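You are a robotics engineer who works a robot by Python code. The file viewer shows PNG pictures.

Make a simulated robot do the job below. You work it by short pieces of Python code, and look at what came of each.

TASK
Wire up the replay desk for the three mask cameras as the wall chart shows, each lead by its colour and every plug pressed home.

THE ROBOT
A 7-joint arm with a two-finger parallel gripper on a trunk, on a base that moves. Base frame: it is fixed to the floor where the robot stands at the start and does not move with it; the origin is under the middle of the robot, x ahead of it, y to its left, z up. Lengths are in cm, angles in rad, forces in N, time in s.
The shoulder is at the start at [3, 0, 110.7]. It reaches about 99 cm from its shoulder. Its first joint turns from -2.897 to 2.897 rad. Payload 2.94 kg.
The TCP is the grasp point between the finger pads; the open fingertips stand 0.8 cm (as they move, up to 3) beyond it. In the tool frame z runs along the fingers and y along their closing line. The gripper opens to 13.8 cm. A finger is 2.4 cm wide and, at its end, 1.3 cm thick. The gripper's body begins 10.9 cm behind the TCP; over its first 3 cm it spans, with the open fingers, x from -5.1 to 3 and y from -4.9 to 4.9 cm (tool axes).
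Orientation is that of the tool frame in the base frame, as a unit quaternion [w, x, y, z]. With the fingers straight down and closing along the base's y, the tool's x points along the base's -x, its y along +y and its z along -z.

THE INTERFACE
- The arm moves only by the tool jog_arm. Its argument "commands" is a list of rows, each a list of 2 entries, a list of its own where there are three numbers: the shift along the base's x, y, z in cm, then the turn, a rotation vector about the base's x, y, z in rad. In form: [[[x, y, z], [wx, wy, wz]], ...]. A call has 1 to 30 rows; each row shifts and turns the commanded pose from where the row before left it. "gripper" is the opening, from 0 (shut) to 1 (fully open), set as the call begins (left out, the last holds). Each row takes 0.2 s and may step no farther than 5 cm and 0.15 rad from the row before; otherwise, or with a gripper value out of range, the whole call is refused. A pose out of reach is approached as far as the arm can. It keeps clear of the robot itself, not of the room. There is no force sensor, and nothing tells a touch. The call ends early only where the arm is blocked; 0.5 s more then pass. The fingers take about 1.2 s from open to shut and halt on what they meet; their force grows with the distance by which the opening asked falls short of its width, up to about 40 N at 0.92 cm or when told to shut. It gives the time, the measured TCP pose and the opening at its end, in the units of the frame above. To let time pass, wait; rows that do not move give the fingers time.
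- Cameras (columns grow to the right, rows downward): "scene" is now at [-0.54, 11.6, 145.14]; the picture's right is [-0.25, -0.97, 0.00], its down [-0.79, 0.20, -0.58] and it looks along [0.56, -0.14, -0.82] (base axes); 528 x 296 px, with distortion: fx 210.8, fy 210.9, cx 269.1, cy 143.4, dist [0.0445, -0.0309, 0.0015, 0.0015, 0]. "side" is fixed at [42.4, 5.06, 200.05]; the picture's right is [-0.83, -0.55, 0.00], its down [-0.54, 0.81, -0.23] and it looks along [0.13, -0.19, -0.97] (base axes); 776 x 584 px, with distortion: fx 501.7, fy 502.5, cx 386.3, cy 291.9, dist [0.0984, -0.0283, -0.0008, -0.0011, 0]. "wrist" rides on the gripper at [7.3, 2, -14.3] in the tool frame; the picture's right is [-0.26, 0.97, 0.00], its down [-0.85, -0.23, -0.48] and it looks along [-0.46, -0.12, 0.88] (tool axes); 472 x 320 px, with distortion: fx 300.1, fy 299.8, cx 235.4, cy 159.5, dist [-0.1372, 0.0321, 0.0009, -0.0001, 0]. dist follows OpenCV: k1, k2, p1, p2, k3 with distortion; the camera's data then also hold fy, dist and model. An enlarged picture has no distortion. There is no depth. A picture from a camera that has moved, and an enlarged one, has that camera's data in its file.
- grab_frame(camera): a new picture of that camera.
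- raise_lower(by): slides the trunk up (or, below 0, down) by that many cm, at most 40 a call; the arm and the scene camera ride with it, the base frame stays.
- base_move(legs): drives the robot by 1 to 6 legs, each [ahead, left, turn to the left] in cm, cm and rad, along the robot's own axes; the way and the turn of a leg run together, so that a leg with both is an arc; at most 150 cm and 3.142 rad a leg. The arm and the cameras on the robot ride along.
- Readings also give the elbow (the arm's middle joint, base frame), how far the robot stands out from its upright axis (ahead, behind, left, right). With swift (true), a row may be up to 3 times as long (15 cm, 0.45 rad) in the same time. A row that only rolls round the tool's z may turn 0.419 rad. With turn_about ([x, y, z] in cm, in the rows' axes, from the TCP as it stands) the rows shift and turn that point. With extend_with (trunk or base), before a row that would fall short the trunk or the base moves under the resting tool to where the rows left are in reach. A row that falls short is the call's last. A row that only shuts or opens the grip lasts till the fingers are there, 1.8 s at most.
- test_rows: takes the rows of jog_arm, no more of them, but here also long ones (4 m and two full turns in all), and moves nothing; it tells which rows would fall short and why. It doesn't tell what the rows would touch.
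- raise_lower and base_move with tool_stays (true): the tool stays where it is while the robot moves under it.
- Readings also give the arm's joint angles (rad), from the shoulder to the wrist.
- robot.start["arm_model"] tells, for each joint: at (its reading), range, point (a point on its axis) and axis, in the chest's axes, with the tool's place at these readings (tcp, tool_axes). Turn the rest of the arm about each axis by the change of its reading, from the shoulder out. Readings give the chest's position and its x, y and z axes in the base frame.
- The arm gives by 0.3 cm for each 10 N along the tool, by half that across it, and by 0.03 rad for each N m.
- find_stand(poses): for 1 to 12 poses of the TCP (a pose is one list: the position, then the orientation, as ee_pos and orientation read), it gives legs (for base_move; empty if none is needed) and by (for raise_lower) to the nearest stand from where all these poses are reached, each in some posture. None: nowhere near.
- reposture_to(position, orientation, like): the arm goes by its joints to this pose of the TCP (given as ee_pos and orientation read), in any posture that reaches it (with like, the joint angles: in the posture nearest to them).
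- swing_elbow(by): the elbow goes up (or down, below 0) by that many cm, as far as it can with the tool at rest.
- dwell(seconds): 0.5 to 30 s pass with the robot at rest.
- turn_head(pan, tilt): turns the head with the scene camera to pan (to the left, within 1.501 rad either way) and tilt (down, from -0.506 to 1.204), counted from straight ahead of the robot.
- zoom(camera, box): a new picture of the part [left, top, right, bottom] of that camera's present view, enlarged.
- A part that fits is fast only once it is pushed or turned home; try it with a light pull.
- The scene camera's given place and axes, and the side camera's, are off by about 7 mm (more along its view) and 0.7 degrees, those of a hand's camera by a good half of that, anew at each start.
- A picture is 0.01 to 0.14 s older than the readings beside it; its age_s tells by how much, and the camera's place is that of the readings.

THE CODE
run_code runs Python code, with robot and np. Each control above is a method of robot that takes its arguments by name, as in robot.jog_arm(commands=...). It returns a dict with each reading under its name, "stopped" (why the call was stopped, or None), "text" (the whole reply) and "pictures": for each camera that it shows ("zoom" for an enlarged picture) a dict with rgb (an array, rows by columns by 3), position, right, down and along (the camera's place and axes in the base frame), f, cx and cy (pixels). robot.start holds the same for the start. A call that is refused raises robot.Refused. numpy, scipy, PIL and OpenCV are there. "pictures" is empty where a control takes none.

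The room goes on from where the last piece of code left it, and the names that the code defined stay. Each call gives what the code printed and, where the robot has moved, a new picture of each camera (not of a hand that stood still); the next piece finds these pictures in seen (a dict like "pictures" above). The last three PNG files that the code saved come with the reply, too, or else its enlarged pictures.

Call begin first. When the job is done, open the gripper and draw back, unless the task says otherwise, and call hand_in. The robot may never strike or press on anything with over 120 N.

Request:
begin()

```text
The code runs in /workdir/runs/start0.
time: 0.0
ee_pos: [2.25, -32.48, 107.62]
orientation: [0.0, 0.0, 1.0, 0.0]
width: 13.8
joint angles: [-0.248, -1.004, -1.108, 2.131, -0.857, 1.606, -0.613]
elbow: [-24.97, -10.29, 131.08]
trunk travel left (down, up): [-32.7, 12.6]
robot x, y, heading: [0.26, -0.32, 0.0]
stands out: [28.3, 32.2, 28.3, 41.7]
chest position: [0.03, 0.01, 110.71]
chest axes: [[1.0, 0.0, 0.0], [0.0, 1.0, 0.0], [0.0, 0.0, 1.0]]
head pan, tilt: [-0.25, 0.956]
at 0 s; pictures: scene, wrist, side
```

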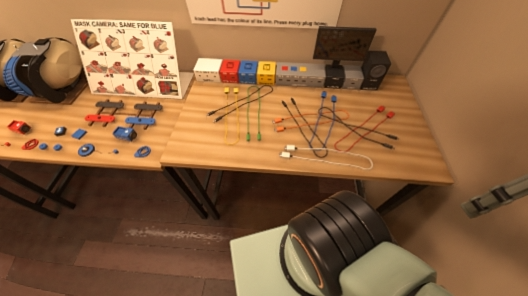

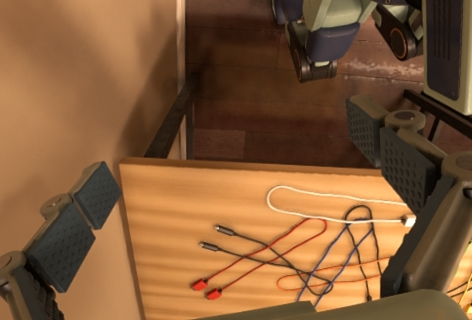

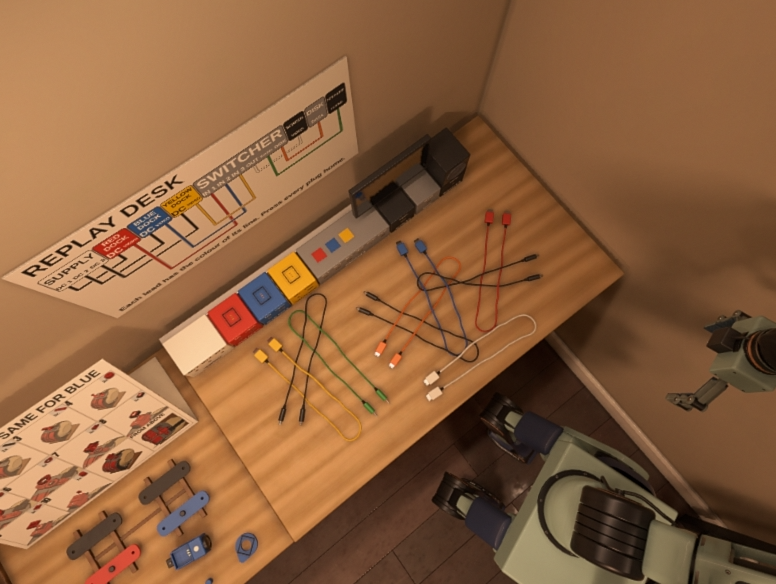

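```python
print({k:v for k,v in robot.start.items() if k not in('pictures',)})
from PIL import Image
r=robot.zoom(camera='side',box=[0,50,380,330])
Image.fromarray(r['pictures']['zoom']['rgb']).save('a.png')
print(r['text'], r['pictures']['zoom']['rgb'].shape)
r=robot.zoom(camera='side',box=[230,190,570,450])
Image.fromarray(r['pictures']['zoom']['rgb']).save('b.png')
r=robot.zoom(camera='scene',box=[185,20,405,180])
Image.fromarray(r['pictures']['zoom']['rgb']).save('c.png')
```

```text
{'stopped': None, 'text': 'time: 0.0\nee_pos: [2.25, -32.48, 107.62]\norientation: [0.0, 0.0, 1.0, 0.0]\nwidth: 13.8\njoint angles: [-0.248, -1.004, -1.108, 2.131, -0.857, 1.606, -0.613]\nelbow: [-24.97, -10.29, 131.08]\ntrunk travel left (down, up): [-32.7, 12.6]\nrobot x, y, heading: [0.26, -0.32, 0.0]\nstands out: [28.3, 32.2, 28.3, 41.7]\nchest position: [0.03, 0.01, 110.71]\nchest axes: [[1.0, 0.0, 0.0], [0.0, 1.0, 0.0], [0.0, 0.0, 1.0]]\nhead pan, tilt: [-0.25, 0.956]', 'time': 0.0, 'ee_pos': [2.25, -32.48, 107.62], 'orientation': [0.0, 0.0, 1.0, 0.0], 'width': 13.8, 'joint angles': [-0.248, -1.004, -1.108, 2.131, -0.857, 1.606, -0.613], 'elbow': [-24.97, -10.29, 131.08], 'trunk travel left (down, up)': [-32.7, 12.6], 'robot x, y, heading': [0.26, -0.32, 0.0], 'stands out': [28.3, 32.2, 28.3, 41.7], 'chest position': [0.03, 0.01, 110.71], 'chest axes': [[1.0, 0.0, 0.0], [0.0, 1.0, 0.0], [0.0, 0.0, 1.0]], 'head pan, tilt': [-0.25, 0.956], 'arm_model': {'at': [-0.24784, -1.00426, -1.10776, 2.1307, -0.85643, 1.605, -0.61331], 'range': [[-2.86234, 2.86234], [-1.46608, 2.05949], [-2.56563, 2.56563], [0.03491, 2.56563], [-2.86234, 2.86234], [-2.00713, 2.00713], [-3.00197, 3.00197]], 'point': [[3.0, 0.0, -14.0], [3.0, 0.0, 0.0], [-5.83, -2.24, 5.8], [-24.9, -10.22, 20.61], [-17.3, -18.73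, 23.23], [2.15, -32.42, 24.05], [2.15, -32.42, 17.05]], 'axis': [[0.0, 0.0, -1.0], [-0.2454, 0.9694, 0.0], [-0.818, -0.2071, 0.5366], [0.3559, 0.5508, 0.755], [0.8173, -0.5752, 0.0343], [0.5755, 0.8178, -0.0001], [0.0001, -0.0001, -1.0]], 'slides': [False, False, False, False, False, False, False], 'tcp': [2.15, -32.42, -3.15], 'tool_axes': [[-1.0, -0.0001, -0.0001], [-0.0001, 1.0, -0.0001], [0.0001, -0.0001, -1.0]]}}
2.13 times; it has an f, cx and cy of its own (584, 776, 3)
at 0 s; pictures: a.png, b.png, c.png
```

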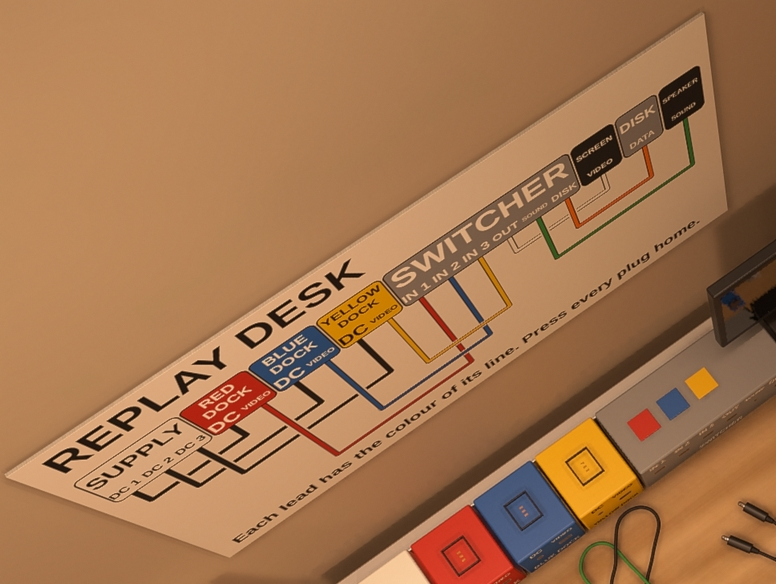

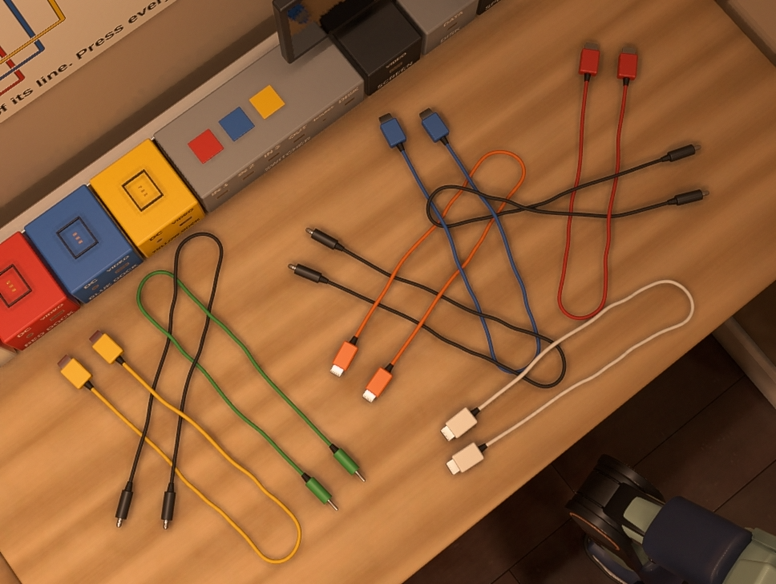

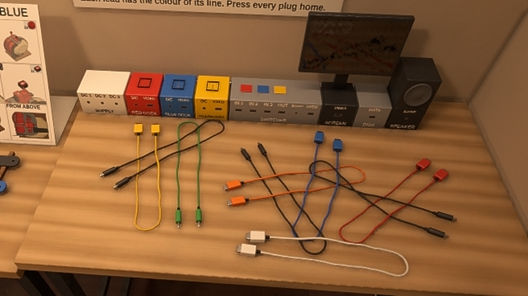

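```python
def save(r,name,key='zoom'):
    Image.fromarray(r['pictures'][key]['rgb']).save(name)
r=robot.zoom(camera='scene',box=[190,50,290,100]); save(r,'a.png')
r=robot.zoom(camera='scene',box=[275,50,390,100]); save(r,'b.png')
r=robot.turn_head(pan=-0.25,tilt=0.45)
print(r['text'])
r=robot.zoom(camera='scene',box=[180,40,360,150]); save(r,'c.png')
```

```text
time: 1.3
ee_pos: [2.24, -32.48, 107.62]
orientation: [0.0, 0.0, 1.0, 0.0]
width: 13.8
joint angles: [-0.248, -1.004, -1.108, 2.131, -0.857, 1.606, -0.613]
elbow: [-24.97, -10.29, 131.08]
trunk travel left (down, up): [-32.7, 12.6]
robot x, y, heading: [0.26, -0.32, 0.0]
stands out: [28.3, 32.2, 28.3, 41.7]
chest position: [0.03, 0.01, 110.71]
chest axes: [[1.0, 0.0, 0.0], [0.0, 1.0, 0.0], [0.0, 0.0, 1.0]]
head pan, tilt: [-0.25, 0.45]
at 1 s; pictures: scene, wrist, side, a.png, b.png, c.png
```

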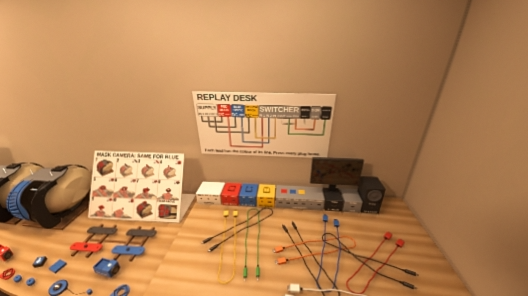

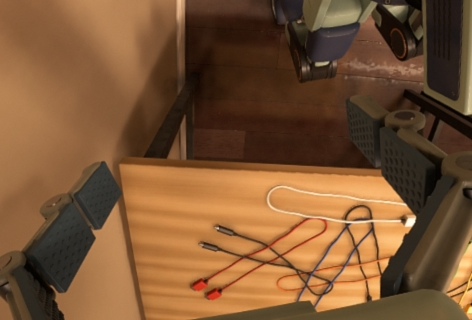

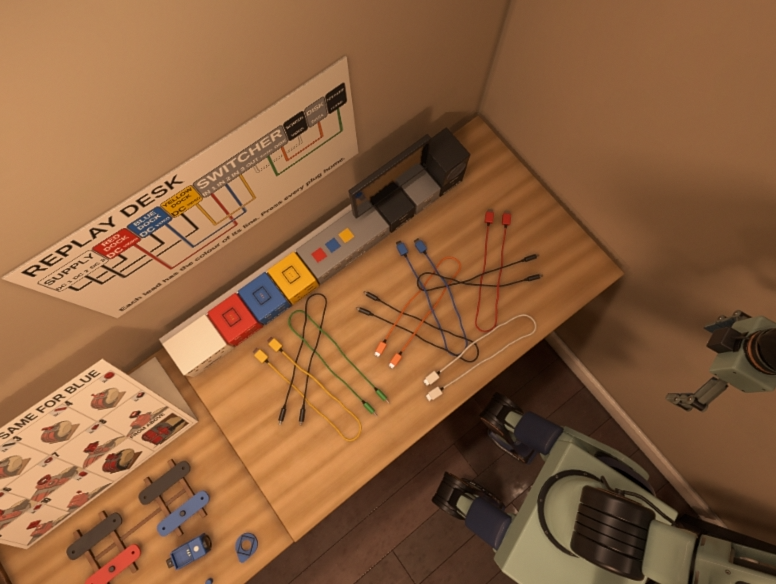

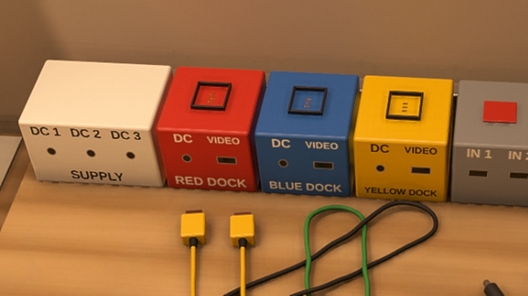

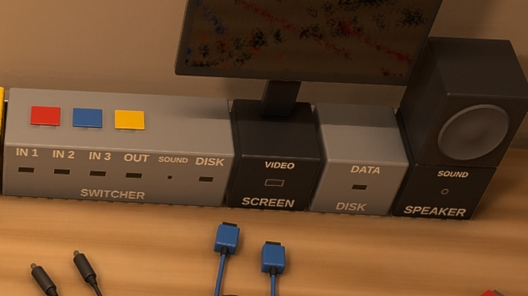

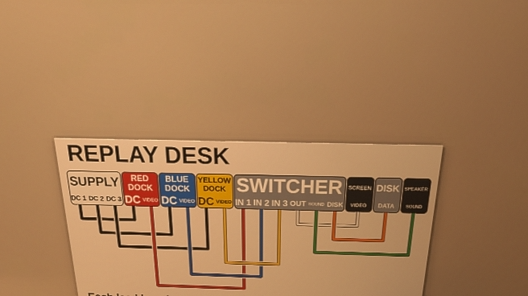

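```python
r=robot.zoom(camera='scene',box=[192,98,282,153]); save(r,'a.png')
r=robot.zoom(camera='scene',box=[250,98,340,153]); save(r,'b.png')
r=robot.zoom(camera='side',box=[20,170,200,320]); save(r,'c.png')
```

```text
at 1 s; pictures: a.png, b.png, c.png
```

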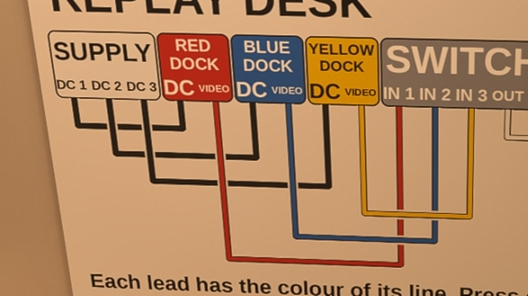

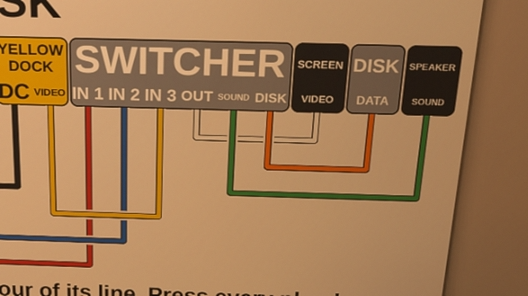

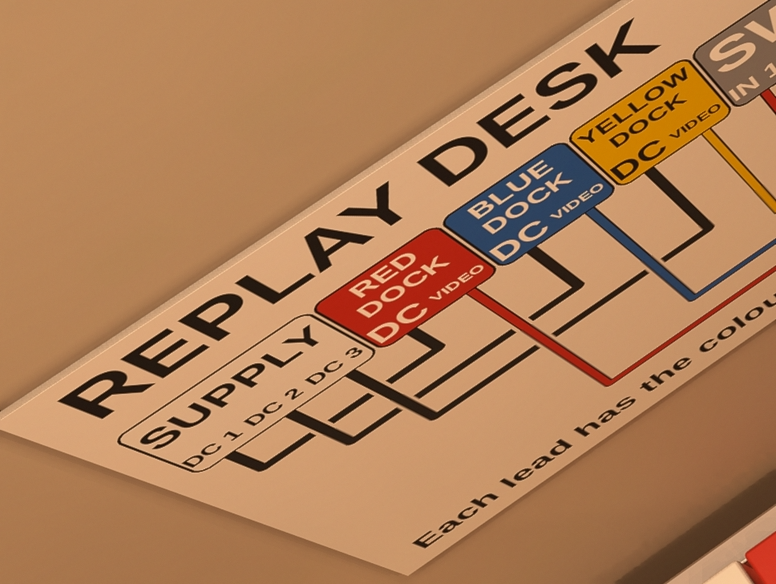

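```python
import cv2, pickle
from scipy.spatial.transform import Rotation as Rot
from PIL import ImageDraw
print({k:(v if k!='rgb' else v.shape) for k,v in seen['side'].items()})
print({k:(v if k!='rgb' else v.shape) for k,v in seen['wrist'].items()})
print({k:(v if k!='rgb' else v.shape) for k,v in r['pictures']['zoom'].items()})
def camK(p):
    return np.array([[p['f'],0,p['cx']],[0,p.get('fy',p['f']),p['cy']],[0,0,1.]]), np.array(p.get('dist',[0,0,0,0,0]),float)
def camR(p): return np.array([p['right'],p['down'],p['along']],float).T
def ray(p,uv):
    K,d=camK(p)
    n=cv2.undistortPointsIter(np.array(uv,float).reshape(-1,1,2),K,d,None,None,(cv2.TERM_CRITERIA_COUNT|cv2.TERM_CRITERIA_EPS,50,1e-9)).reshape(2)
    v=camR(p)@np.array([n[0],n[1],1.]); return np.array(p['position'],float), v/np.linalg.norm(v)
def onz(p,uv,z):
    o,v=ray(p,uv); return o+v*(z-o[2])/v[2]
def tri(obs):
    A=np.zeros((3,3));b=np.zeros(3);rs=[ray(p,uv) for p,uv in obs]
    for o,v in rs:
        M=np.eye(3)-np.outer(v,v);A+=M;b+=M@o
    X=np.linalg.solve(A,b)
    return X,[round(float(np.linalg.norm(np.cross(X-o,v))),2) for o,v in rs]
def proj(p,X):
    K,d=camK(p); Xc=(np.array(X,float).reshape(-1,3)-np.array(p['position']))@camR(p)
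    return cv2.projectPoints(Xc,np.zeros(3),np.zeros(3),K,d)[0].reshape(-1,2)
np.set_printoptions(precision=2,suppress=True,linewidth=150)
S0=robot.start['pictures']['scene']; D0=robot.start['pictures']['side']
for n,a,b in [('tableFR',(454,183),(623,272)),('tableFL',(161,163),(294,540)),('red1',(381,109),(489,217)),('red2',(390,115),(506,219)),('yel1',(226.5,90),(260,355)),('white1',(291,148),(432,378)),('redbtn',(285,68),(319,255)),('supplyTL',(197,59),(162,344))]:
    print(n,tri([(S0,a),(D0,b)]))
```

```text
{'position': array([ 42.4 ,   5.06, 200.05]), 'right': array([-0.8328, -0.5535,  0.    ]), 'down': array([-0.5389,  0.8108, -0.2282]), 'along': array([ 0.1263, -0.1901, -0.9736]), 'f': 501.7, 'cx': 386.3, 'cy': 291.9, 'fy': 502.5, 'dist': array([ 0.0984, -0.0283, -0.0008, -0.0011,  0.    ]), 'model': 'radial', 'age_s': 0.074, 'rgb': (584, 776, 3)}
{'position': array([ -5.01, -30.5 , 121.84]), 'right': array([0.2613, 0.9652, 0.001 ]), 'down': array([ 0.849 , -0.2303,  0.4755]), 'along': array([ 0.4591, -0.1234, -0.8798]), 'f': 300.1, 'cx': 235.4, 'cy': 159.5, 'fy': 299.8, 'dist': array([-1.372e-01,  3.210e-02,  9.000e-04, -1.000e-04,  0.000e+00]), 'model': 'radial', 'age_s': 0.019, 'rgb': (320, 472, 3)}
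{'position': array([ 42.4 ,   5.06, 200.05]), 'right': array([-0.8328, -0.5535,  0.    ]), 'down': array([-0.5389,  0.8108, -0.2282]), 'along': array([ 0.1263, -0.1901, -0.9736]), 'f': 1990.3, 'cx': 1446.4, 'cy': 473.6, 'age_s': 0.074, 'rgb': (584, 776, 3)}
tableFR (array([ 13.21, -53.57,  81.3 ]), [0.23, 0.23])
tableFL (array([44.05, 38.18, 81.69]), [0.31, 0.31])
red1 (array([ 47.11, -47.31,  83.05]), [0.3, 0.3])
red2 (array([ 43.41, -49.16,  82.88]), [0.37, 0.37])
yel1 (array([73.48, 11.27, 83.57]), [0.49, 0.49])
white1 (array([37.71, -6.41, 83.47]), [0.27, 0.27])
redbtn (array([ 74.59, -14.97,  89.15]), [0.3, 0.3])
supplyTL (array([91.15, 20.97, 88.71]), [0.82, 0.82])
at 1 s; pictures: none, as the robot has not moved
```

```python
r=robot.zoom(camera='side',box=[400,290,776,584]); save(r,'a.png')
r=robot.zoom(camera='side',box=[240,280,420,450]); save(r,'b.png')
r=robot.zoom(camera='side',box=[350,200,560,410]); save(r,'c.png')
for n,uv in dict(FR=(623,272),FL=(294,540),BR=(479,116),BL=(160,338)).items(): print(n,onz(D0,uv,82))
for uv in [(492,574),(560,432),(645,485)]:
    print([onz(D0,uv,z) for z in (60,80,96)])
```

```text
FR [ 13.2  -53.41  82.  ]
FL [44.11 37.79 82.  ]
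BR [ 63.55 -70.22  82.  ]
BL [95.35 20.22 82.  ]
[array([-0.8 , 22.78, 60.  ]), array([ 5.37, 20.25, 80.  ]), array([10.31, 18.23, 96.  ])]
[array([  1.13, -16.06,  60.  ]), array([  7.02, -13.04,  80.  ]), array([ 11.74, -10.63,  96.  ])]
[array([-22.53, -16.73,  60.  ]), array([-13.26, -13.62,  80.  ]), array([ -5.84, -11.13,  96.  ])]
at 1 s; pictures: a.png, b.png, c.png
```

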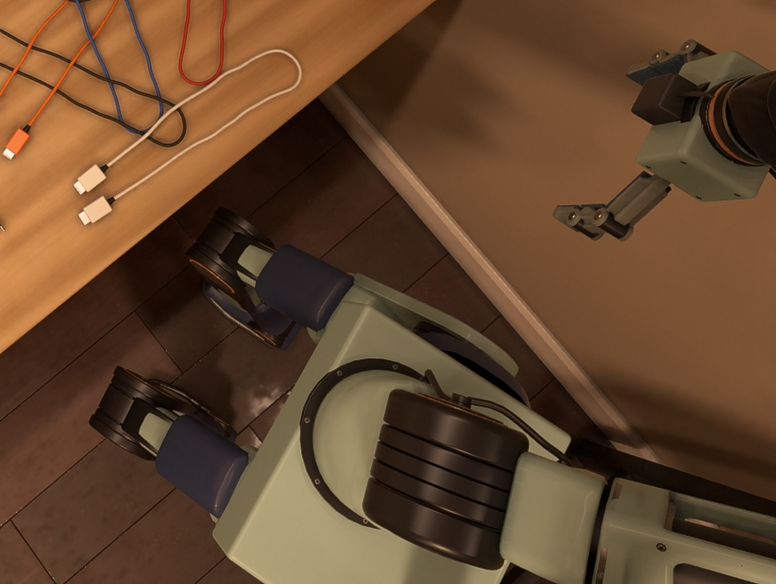

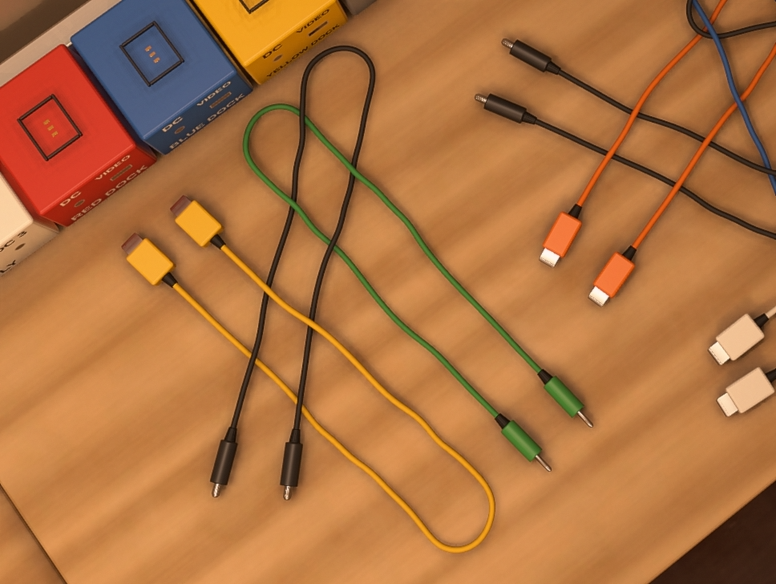

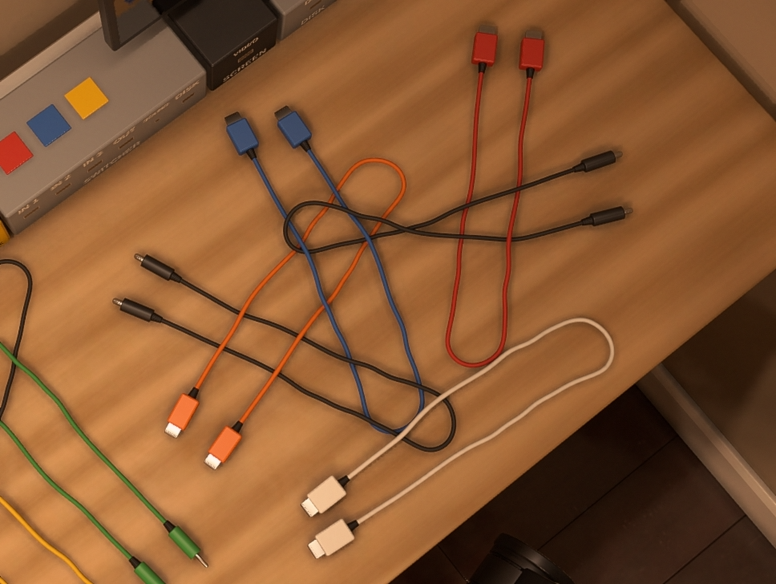

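```python
PHI=-0.326
def Rz(a): return Rot.from_rotvec([0,0,a]).as_matrix()
def Ry(a): return Rot.from_rotvec([0,a,0]).as_matrix()
def Rx(a): return Rot.from_rotvec([a,0,0]).as_matrix()
RD=Rz(PHI)
def W(p): return RD@np.array(p,float)      # desk -> base
def Dk(p): return RD.T@np.array(p,float)   # base -> desk
R_down=np.diag([-1.,1,-1])
def Rtool(yaw=0,tilt=0,roll=0): return RD@Rz(yaw)@Rx(roll)@Ry(-tilt)@R_down
def q2R(q): return Rot.from_quat([q[1],q[2],q[3],q[0]]).as_matrix()
def R2q(R):
    q=Rot.from_matrix(R).as_quat(); return [float(q[3]),float(q[0]),float(q[1]),float(q[2])]
print(Rtool(0,0.4))
for n,uv in dict(FR=(623,272),FL=(294,540),BR=(479,116),BL=(160,338)).items(): print(n,Dk(onz(D0,uv,82)))
r=robot.base_move(legs=[[1.9,5.7,-0.326]])
print(r['text'])
P=lambda p,R:list(map(float,W(p)))+R2q(R)
print(robot.find_stand(poses=[P([68,45,89],Rtool(0,.4)),P([68,-33,89],Rtool(0,.4)),P([40,0,85],Rtool(0,.4)),P([40,20,85],Rtool(3.1,.4)),P([45,-35,85],Rtool(-2,.4))])['text'])
```

```text
[[-0.87  0.32  0.37]
 [ 0.29  0.95 -0.12]
 [-0.39  0.   -0.92]]
FR [ 29.61 -46.37  82.  ]
FL [29.69 49.92 82.  ]
BR [ 82.7  -46.17  82.  ]
BL [83.85 49.7  82.  ]
time: 2.9
ee_pos: [-5.91, -26.08, 107.56]
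orientation: [0.001, 0.166, 0.986, 0.0]
width: 13.8
joint angles: [-0.248, -1.005, -1.108, 2.131, -0.857, 1.604, -0.613]
elbow: [-23.88, 3.71, 131.29]
trunk travel left (down, up): [-32.7, 12.6]
robot x, y, heading: [2.82, 5.43, -0.335]
stands out: [28.3, 32.2, 28.3, 41.7]
chest position: [2.77, 5.25, 110.82]
chest axes: [[0.944, -0.3299, 0.0001], [0.3299, 0.944, 0.0002], [-0.0001, -0.0002, 1.0]]
head pan, tilt: [-0.25, 0.45]
legs: [[30.0, 0.0, 0.0]]
by: -30.0
at 3 s; pictures: scene, wrist, side
```

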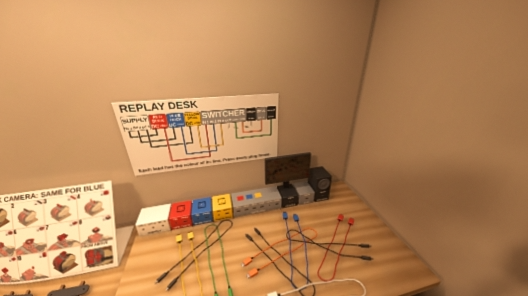

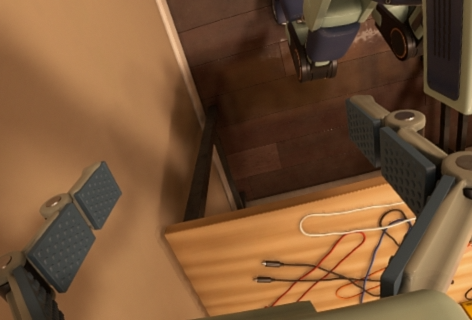

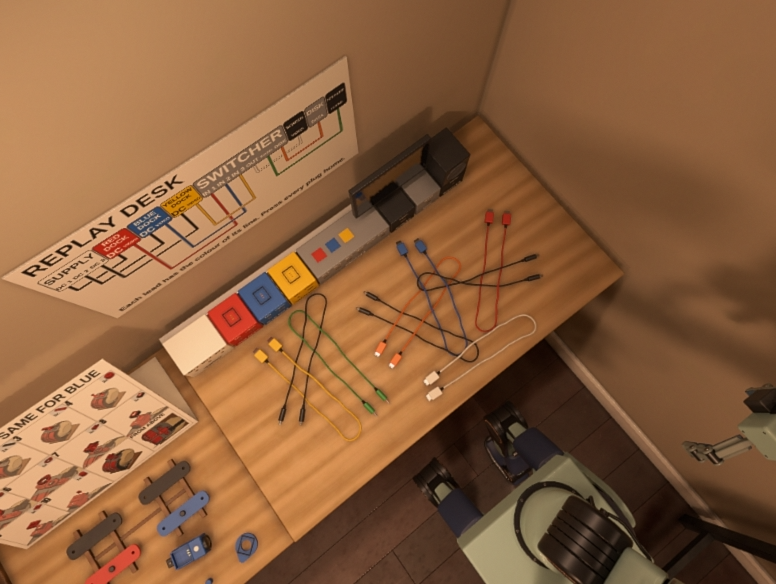

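```python
from scipy.optimize import least_squares
AM=robot.start['arm_model']
last=r
def upd(r):
    global last
    last=r; return r
def fk(q,rd=None,full=False):
    rd=rd or last
    R=np.eye(3);t=np.zeros(3);pts=[]
    for i in range(7):
        a=np.array(AM['axis'][i]);a=a/np.linalg.norm(a);p=np.array(AM['point'][i])
        pts.append(R@p+t)
        Ri=Rot.from_rotvec(a*(q[i]-AM['at'][i])).as_matrix()
        t=t+R@(p-Ri@p);R=R@Ri
    C=np.array(rd['chest axes']).T;c=np.array(rd['chest position'])
    pos=C@(R@np.array(AM['tcp'])+t)+c; Ro=C@R@np.array(AM['tool_axes']).T
    if full: return pos,Ro,[C@p+c for p in pts]
    return pos,Ro
RNG=np.array(AM['range'])
def ik(pos,R,q0,rd=None,w=0.02):
    def f(q):
        p,Ro=fk(q,rd); return np.r_[p-pos,30*Rot.from_matrix(Ro@R.T).as_rotvec(),w*(q-q0)]
    s=least_squares(f,np.clip(q0,RNG[:,0]+.03,RNG[:,1]-.03),bounds=(RNG[:,0]+.02,RNG[:,1]-.02))
    return s.x,np.linalg.norm(s.fun[:6])
print(fk(last['joint angles']),last['ee_pos'])
qn=np.array([0,0.3,-0.3,1.5,0,1.2,0])
for p,y in [([68,45,89],0),([68,-33,89],0),([68,5,89],0),([40,0,85],0),([40,20,85],3.1),([45,-35,85],-2),([55,40,85],2.3),([40,5,85],1.57)]:
    q,e=ik(W(p),Rtool(y,.4),qn+np.array([0,0,0,0,0,0,-y*0.9])); print(p,y,q,round(e,2), Dk(fk(q,full=True)[2][3]))
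    print(robot.find_stand(poses=[P(p,Rtool(y,.4))])['text'].replace('\n',' '))
```

```text
(array([ -5.88, -26.09, 107.64]), array([[-0.94,  0.33,  0.  ],
       [ 0.33,  0.94, -0.  ],
       [-0.  , -0.  , -1.  ]])) [-5.91, -26.08, 107.56]
[68, 45, 89] 0 [-0.76  1.07 -0.27  0.94 -0.01  0.82  0.66] 0.0 [ 28.82  27.81 125.16]
legs: [[7.5, 7.5, 0.0]] by: 0.0
[68, -33, 89] 0 [ 0.64  1.05  0.06  0.96  0.25  0.82 -0.78] 0.0 [ 30.21 -14.04 125.75]
legs: [[7.5, -7.5, 0.0]] by: 0.0
[68, 5, 89] 0 [-0.03  0.71 -0.05  1.63  0.09  0.4  -0.09] 0.0 [ 29.93   6.18 135.96]
legs: [] by: 0.0
[40, 0, 85] 0 [ 1.39  1.06  1.35  2.55  1.28 -0.88 -1.84] 0.96 [ 12.63 -24.93 127.73]
legs: [] by: -10.0
[40, 20, 85] 3.1 [-0.27  0.69  0.04  1.83  0.12  1.   -2.89] 0.0 [ 28.54  12.41 136.5 ]
legs: [] by: 0.0
[45, -35, 85] -2 [ 0.34  0.85 -0.37  1.57 -0.18  0.7   1.55] 0.0 [ 30.95  -5.22 132.18]
legs: [] by: 0.0
[55, 40, 85] 2.3 [-0.37  1.03  0.12  1.12  0.31  1.13 -2.02] 0.0 [ 34.34  17.83 126.3 ]
legs: [[7.5, 0.0, 0.0]] by: 0.0
[40, 5, 85] 1.57 [ 0.46  0.51  0.18  2.22  0.53  0.61 -2.34] 0.0 [ 22.64  -2.92 140.51]
legs: [] by: 0.0
at 3 s; pictures: scene, wrist, side
```

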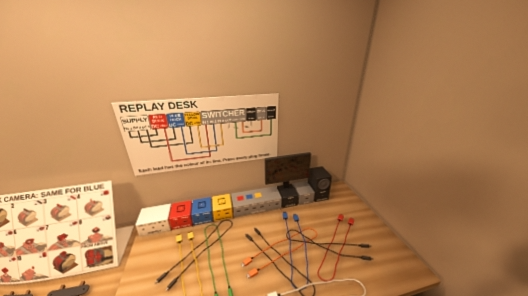

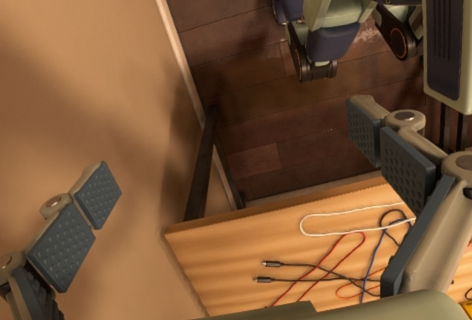

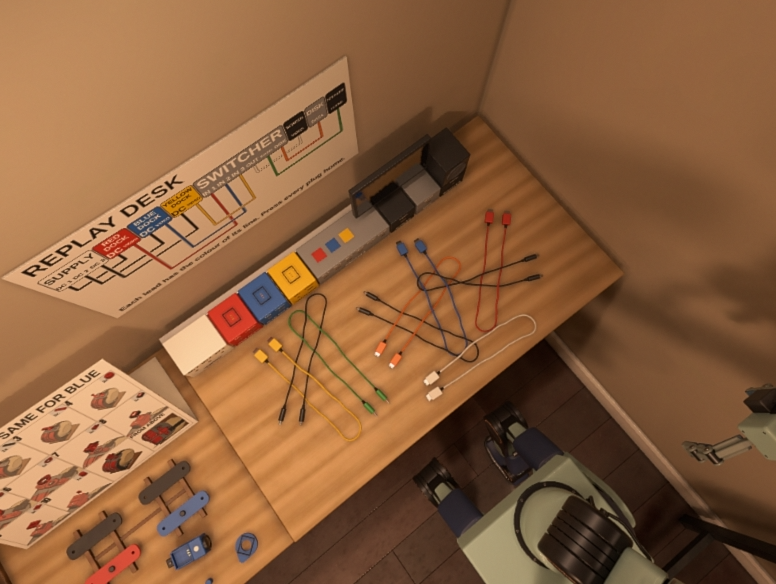

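```python
def pose(rd=None):
    rd=rd or last
    return np.array(rd['ee_pos'],float), q2R(rd['orientation'])
def rows_for(dp,dR,sp=4.0,sr=0.13,nmin=1):
    rv=Rot.from_matrix(dR).as_rotvec() if np.ndim(dR)==2 else np.array(dR,float)
    n=int(max(nmin,np.ceil(np.linalg.norm(dp)/sp),np.ceil(np.linalg.norm(rv)/sr)))
    return [[list(map(float,np.array(dp)/n)),list(map(float,rv/n))]]*n
def jog(rows,g=None,**kw):
    for i in range(0,len(rows),30):
        a=dict(commands=rows[i:i+30],**kw)
        if g is not None: a['gripper']=float(g)
        r=upd(robot.jog_arm(**a))
        if r['stopped']: print('STOPPED',r['stopped']); break
    return r
def goto(p,R=None,g=None,sp=4.0,sr=0.13,**kw):
    p0,R0=pose()
    dR=np.eye(3) if R is None else R@R0.T
    return jog(rows_for(W(p)-p0,dR,sp,sr),g,**kw)
def ypr(R):
    M=RD.T@R@R_down.T
    y,ro,t=Rot.from_matrix(M).as_euler('ZXY'); return np.array([y,-t,ro])
def st():
    p,R=pose(); print('t',last['time'],'uvz',Dk(p),'yaw,tilt,roll',np.round(ypr(R),3).tolist(),'w',last['width'],'q',last['joint angles'],'chest',Dk(last['chest position']))
st()
r=goto([40,-22,108],Rtool(0,0),g=0.4); st(); print(r['text']); print(r['pictures'].keys())
```

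```text
t 2.9 uvz [  2.75 -26.6  107.56] yaw,tilt,roll [-0.008, 0.002, 0.0] w 13.8 q [-0.248, -1.005, -1.108, 2.131, -0.857, 1.604, -0.613] chest [  0.94   5.86 110.82]
t 5.4 uvz [ 39.8  -22.19 107.78] yaw,tilt,roll [-0.004, -0.008, -0.001] w 5.52 q [-1.497, -0.684, -1.676, 1.712, -0.693, 1.405, -0.07] chest [  0.92   5.9  110.86]
time: 5.4
ee_pos: [30.6, -33.77, 107.78]
orientation: [-0.004, 0.164, 0.986, 0.0]
width: 5.52
joint angles: [-1.497, -0.684, -1.676, 1.712, -0.693, 1.405, -0.07]
elbow: [-0.21, -18.08, 138.27]
joints allow a turn about the tool's z of: [3.491, -3.316]
trunk travel left (down, up): [-32.7, 12.6]
robot x, y, heading: [2.83, 5.45, -0.335]
stands out: [44.4, 28.3, 28.3, 32.6]
chest position: [2.76, 5.29, 110.86]
chest axes: [[0.9439, -0.3303, 0.0003], [0.3303, 0.9439, 0.0001], [-0.0003, 0.0, 1.0]]
head pan, tilt: [-0.25, 0.45]
dict_keys([])
at 5 s; pictures: scene, wrist, side
```

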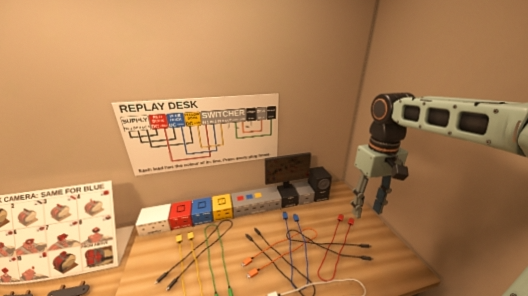

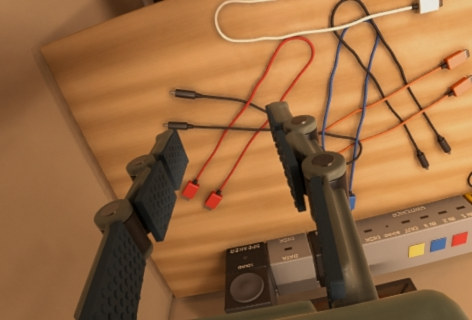

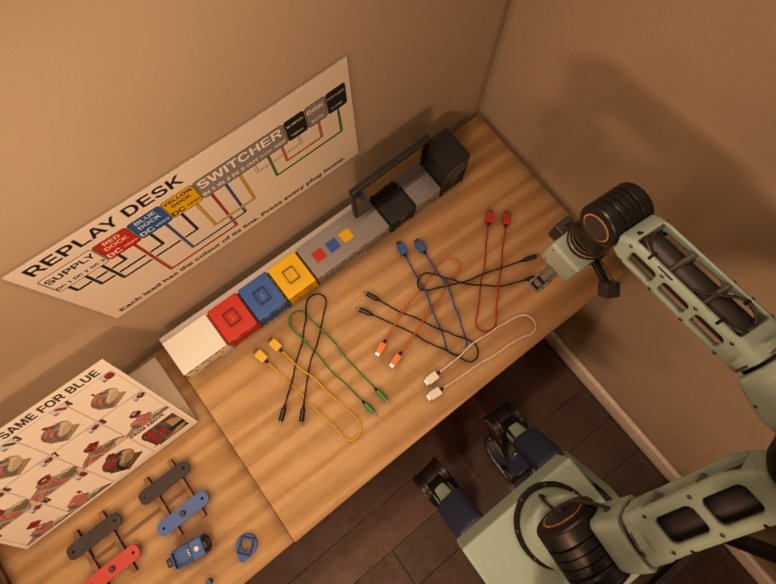

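```python
r=goto([52,0,104],Rtool(0,0.2)); st()
q,e=ik(W([56,5,100]),Rtool(0,.4),np.array([0,0.3,0,1.9,0,0.5,0])); print(q,e)
r=upd(robot.reposture_to(position=list(map(float,W([56,5,100]))),orientation=R2q(Rtool(0,.4)),like=list(map(float,q)))); st()
r=upd(robot.turn_head(pan=0,tilt=0.75))
```

```text
t 7.2 uvz [ 52.24   0.25 104.43] yaw,tilt,roll [-0.004, 0.206, -0.006] w 5.52 q [-1.99, -0.578, -1.765, 1.868, -0.71, 1.037, 0.461] chest [  0.93   5.89 110.86]
[ 0.02  0.26  0.01  2.01  0.01  0.48 -0.03] 3.605065695958721e-06
t 11.7 uvz [56.07  5.02 99.93] yaw,tilt,roll [0.004, 0.398, -0.003] w 5.52 q [0.016, 0.253, 0.007, 2.005, 0.012, 0.483, -0.035] chest [  0.94   5.91 110.79]
at 13 s; pictures: scene, wrist, side
```

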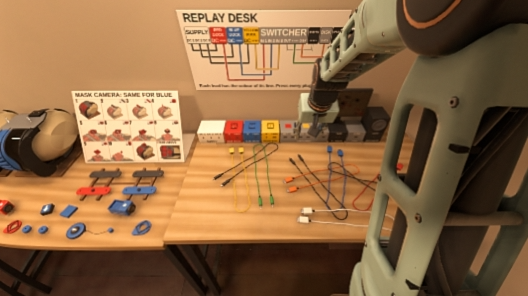

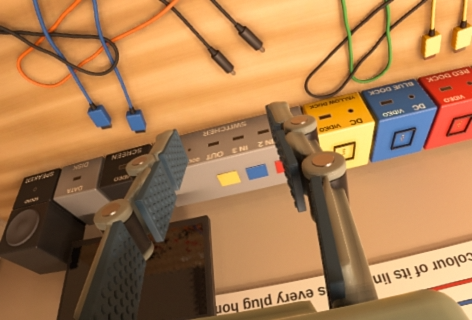

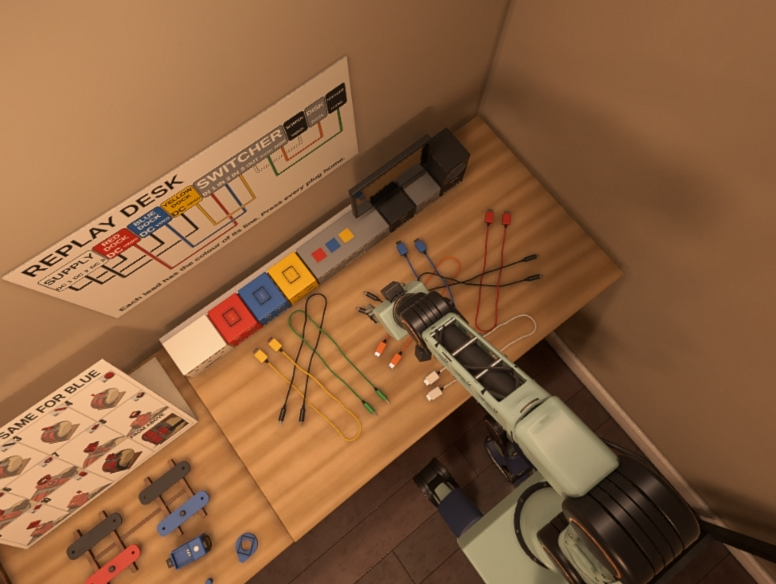

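```python
import time
t0=time.time()
r=goto([60,5,93],Rtool(0,0.45),g=1.0); st(); print(time.time()-t0)
def grab(cam='wrist'):
    r=robot.grab_frame(camera=cam); return r['pictures'][cam]
def zoom(box,cam='wrist'):
    r=robot.zoom(camera=cam,box=[float(b) for b in box]); return r['pictures']['zoom']
def show(p,name,rot=False,s=1):
    im=p['rgb'] if isinstance(p,dict) else p
    if rot: im=im[::-1,::-1]
    if s!=1: im=cv2.resize(np.ascontiguousarray(im),None,fx=s,fy=s,interpolation=cv2.INTER_CUBIC)
    Image.fromarray(np.ascontiguousarray(im)).save(name)
t0=time.time(); p=grab(); print(time.time()-t0)
t0=time.time(); z=zoom([140,90,320,210]); print(time.time()-t0); show(z,'a.png',True,2)
print({k:v for k,v in z.items() if k!='rgb'})
```

```text
t 13.9 uvz [60.04  4.96 92.69] yaw,tilt,roll [-0.003, 0.453, 0.006] w 13.8 q [0.021, 0.452, 0.014, 1.984, 0.021, 0.251, -0.037] chest [  0.96   5.9  110.79]
0.3760991096496582
0.6714839935302734
0.554619550704956
{'position': array([ 46.98,  -8.52, 102.34]), 'right': array([0.54, 0.84, 0.12]), 'down': array([ 0.45, -0.4 ,  0.8 ]), 'along': array([ 0.72, -0.37, -0.59]), 'f': 770.7, 'cx': 250.4, 'cy': 184.7, 'age_s': 0.04}
at 14 s; pictures: scene, wrist, side, a.png
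```

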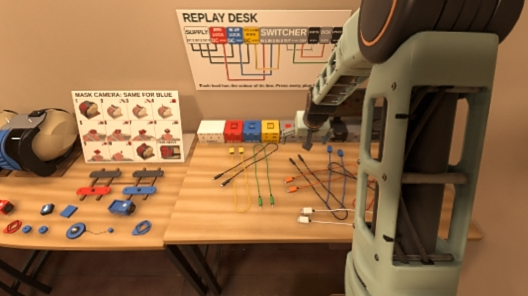

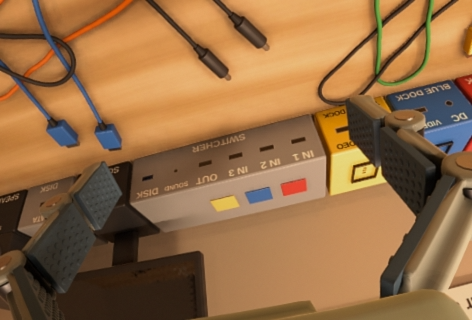

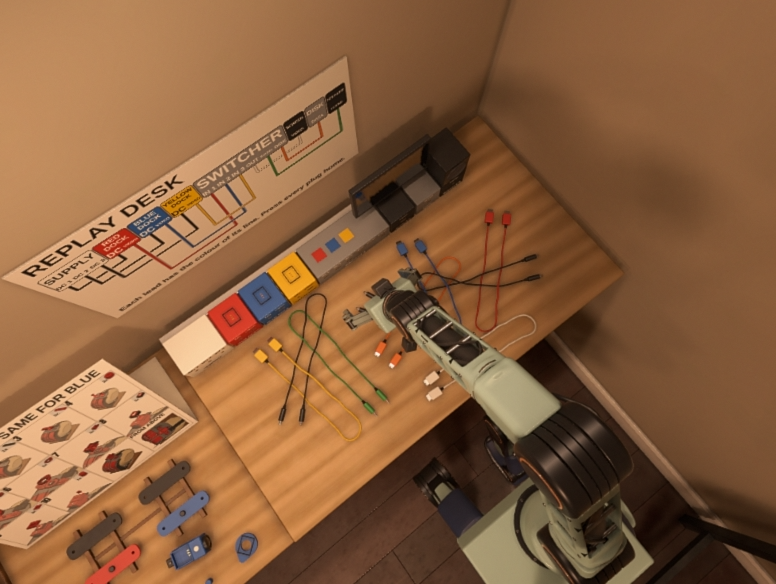

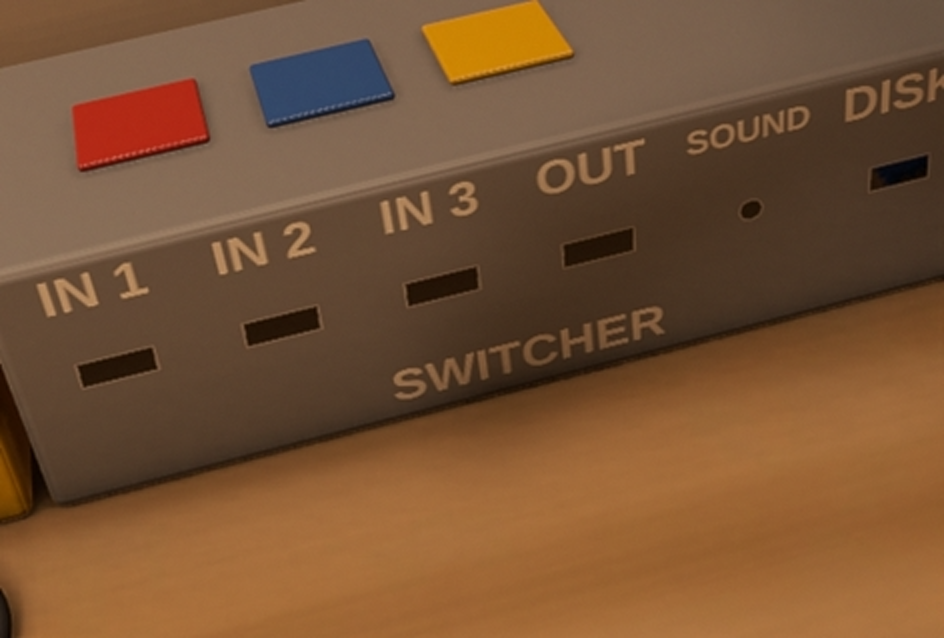

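```python
def hires(box=(0,0,472,320),nx=2,ny=2,cam='wrist',F=None):
    xs=np.linspace(box[0],box[2],nx+1);ys=np.linspace(box[1],box[3],ny+1);T=[]
    for i in range(nx):
        for j in range(ny):
            T.append(zoom([max(box[0],xs[i]-3),max(box[1],ys[j]-3),min(box[2],xs[i+1]+3),min(box[3],ys[j+1]+3)],cam))
    F=F or np.median([t['f'] for t in T])
    x0=min(-t['cx']/t['f'] for t in T);x1=max((t['rgb'].shape[1]-1-t['cx'])/t['f'] for t in T)
    y0=min(-t['cy']/t['f'] for t in T);y1=max((t['rgb'].shape[0]-1-t['cy'])/t['f'] for t in T)
    Wd,H=int((x1-x0)*F),int((y1-y0)*F);cx,cy=-x0*F,-y0*F
    acc=np.zeros((H,Wd,3),np.float32);wt=np.zeros((H,Wd),np.float32)
    for t in T:
        s=F/t['f'];M=np.array([[s,0,cx-s*t['cx']],[0,s,cy-s*t['cy']]])
        h,w=t['rgb'].shape[:2];m=np.zeros((h,w),np.float32);m[2:-2,2:-2]=1
        m=cv2.warpAffine(m,M,(Wd,H));acc+=cv2.warpAffine(t['rgb'].astype(np.float32),M,(Wd,H),flags=cv2.INTER_CUBIC)*m[...,None];wt+=m
    o={k:T[0][k] for k in('position','right','down','along')}
    o.update(f=F,cx=cx,cy=cy,rgb=np.clip(acc/np.maximum(wt,1e-3)[...,None],0,255).astype(np.uint8),rd={k:v for k,v in last.items() if k!='pictures'})
    return o
CAL=[]
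views=[([60,5,93],0,.45,0),([62,8,96],.6,.45,0),([62,2,96],-.6,.45,0),([66,5,98],0,0.0,0),([57,5,96],0,.7,0),([60,5,100],0,.3,.35),([60,5,100],0,.3,-.35),([64,8,100],1.2,.15,0),([64,2,100],-1.2,.15,0)]
for p,y,t,ro in views:
    goto(p,Rtool(y,t,ro)); upd(robot.dwell(seconds=0.5)); st()
    CAL.append(hires(nx=3,ny=3))
def mosaic(ims,cols,w=500):
    ims=[cv2.resize(np.ascontiguousarray(i),(w,int(w*ims[0].shape[0]/ims[0].shape[1])),interpolation=cv2.INTER_AREA) for i in ims]
    while len(ims)%cols: ims.append(np.zeros_like(ims[0]))
    return np.vstack([np.hstack(ims[i:i+cols]) for i in range(0,len(ims),cols)])
show(mosaic([c['rgb'][::-1,::-1] for c in CAL],3),'a.png'); show(CAL[0],'b.png',True)
print(CAL[0]['rgb'].shape,CAL[0]['f'])
```

```text
t 15.0 uvz [59.89  5.06 93.01] yaw,tilt,roll [-0.003, 0.445, -0.006] w 13.8 q [-0.002, 0.447, -0.007, 1.976, 0.01, 0.274, -0.021] chest [  0.95   5.9  110.79]
t 16.9 uvz [62.01  7.97 96.36] yaw,tilt,roll [0.596, 0.452, 0.004] w 13.8 q [0.48, 0.534, 0.506, 1.792, 0.072, 0.52, -0.744] chest [  0.95   5.9  110.79]
t 19.9 uvz [62.03  2.01 96.09] yaw,tilt,roll [-0.593, 0.451, -0.002] w 13.8 q [-0.4, 0.517, -0.426, 1.806, -0.129, 0.494, 0.747] chest [  0.94   5.9  110.79]
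t 22.1 uvz [66.14  4.86 97.87] yaw,tilt,roll [-0.001, 0.0, -0.002] w 13.8 q [-0.019, 0.789, -0.045, 1.127, 0.031, 1.227, -0.031] chest [  0.95   5.9  110.79]
t 24.2 uvz [56.7   5.09 95.87] yaw,tilt,roll [-0.001, 0.697, -0.001] w 13.8 q [0.089, 0.286, 0.087, 2.283, 0.08, -0.122, -0.108] chest [  0.94   5.9  110.79]
t 26.1 uvz [ 60.3    4.9  100.06] yaw,tilt,roll [0.006, 0.305, 0.352] w 13.8 q [0.679, 0.52, 0.641, 1.74, 0.124, 0.714, -0.192] chest [  0.95   5.9  110.83]
t 28.2 uvz [ 59.77   4.98 100.14] yaw,tilt,roll [-0.005, 0.305, -0.351] w 13.8 q [-0.026, 0.431, 0.192, 1.768, -0.672, 0.808, 0.569] chest [  0.95   5.9  110.83]
t 31.1 uvz [ 64.04   8.05 100.07] yaw,tilt,roll [1.2, 0.15, -0.001] w 13.8 q [0.401, 0.752, 0.656, 1.293, -0.323, 1.159, -0.993] chest [  0.95   5.9  110.83]
t 35.7 uvz [ 64.2    2.09 100.07] yaw,tilt,roll [-1.199, 0.145, 0.005] w 13.8 q [0.014, 0.667, 0.037, 1.286, -0.173, 1.14, 1.271] chest [  0.94   5.9  110.8 ]
(933, 1383, 3) 773.8
at 36 s; pictures: scene, wrist, side, a.png, b.png
```

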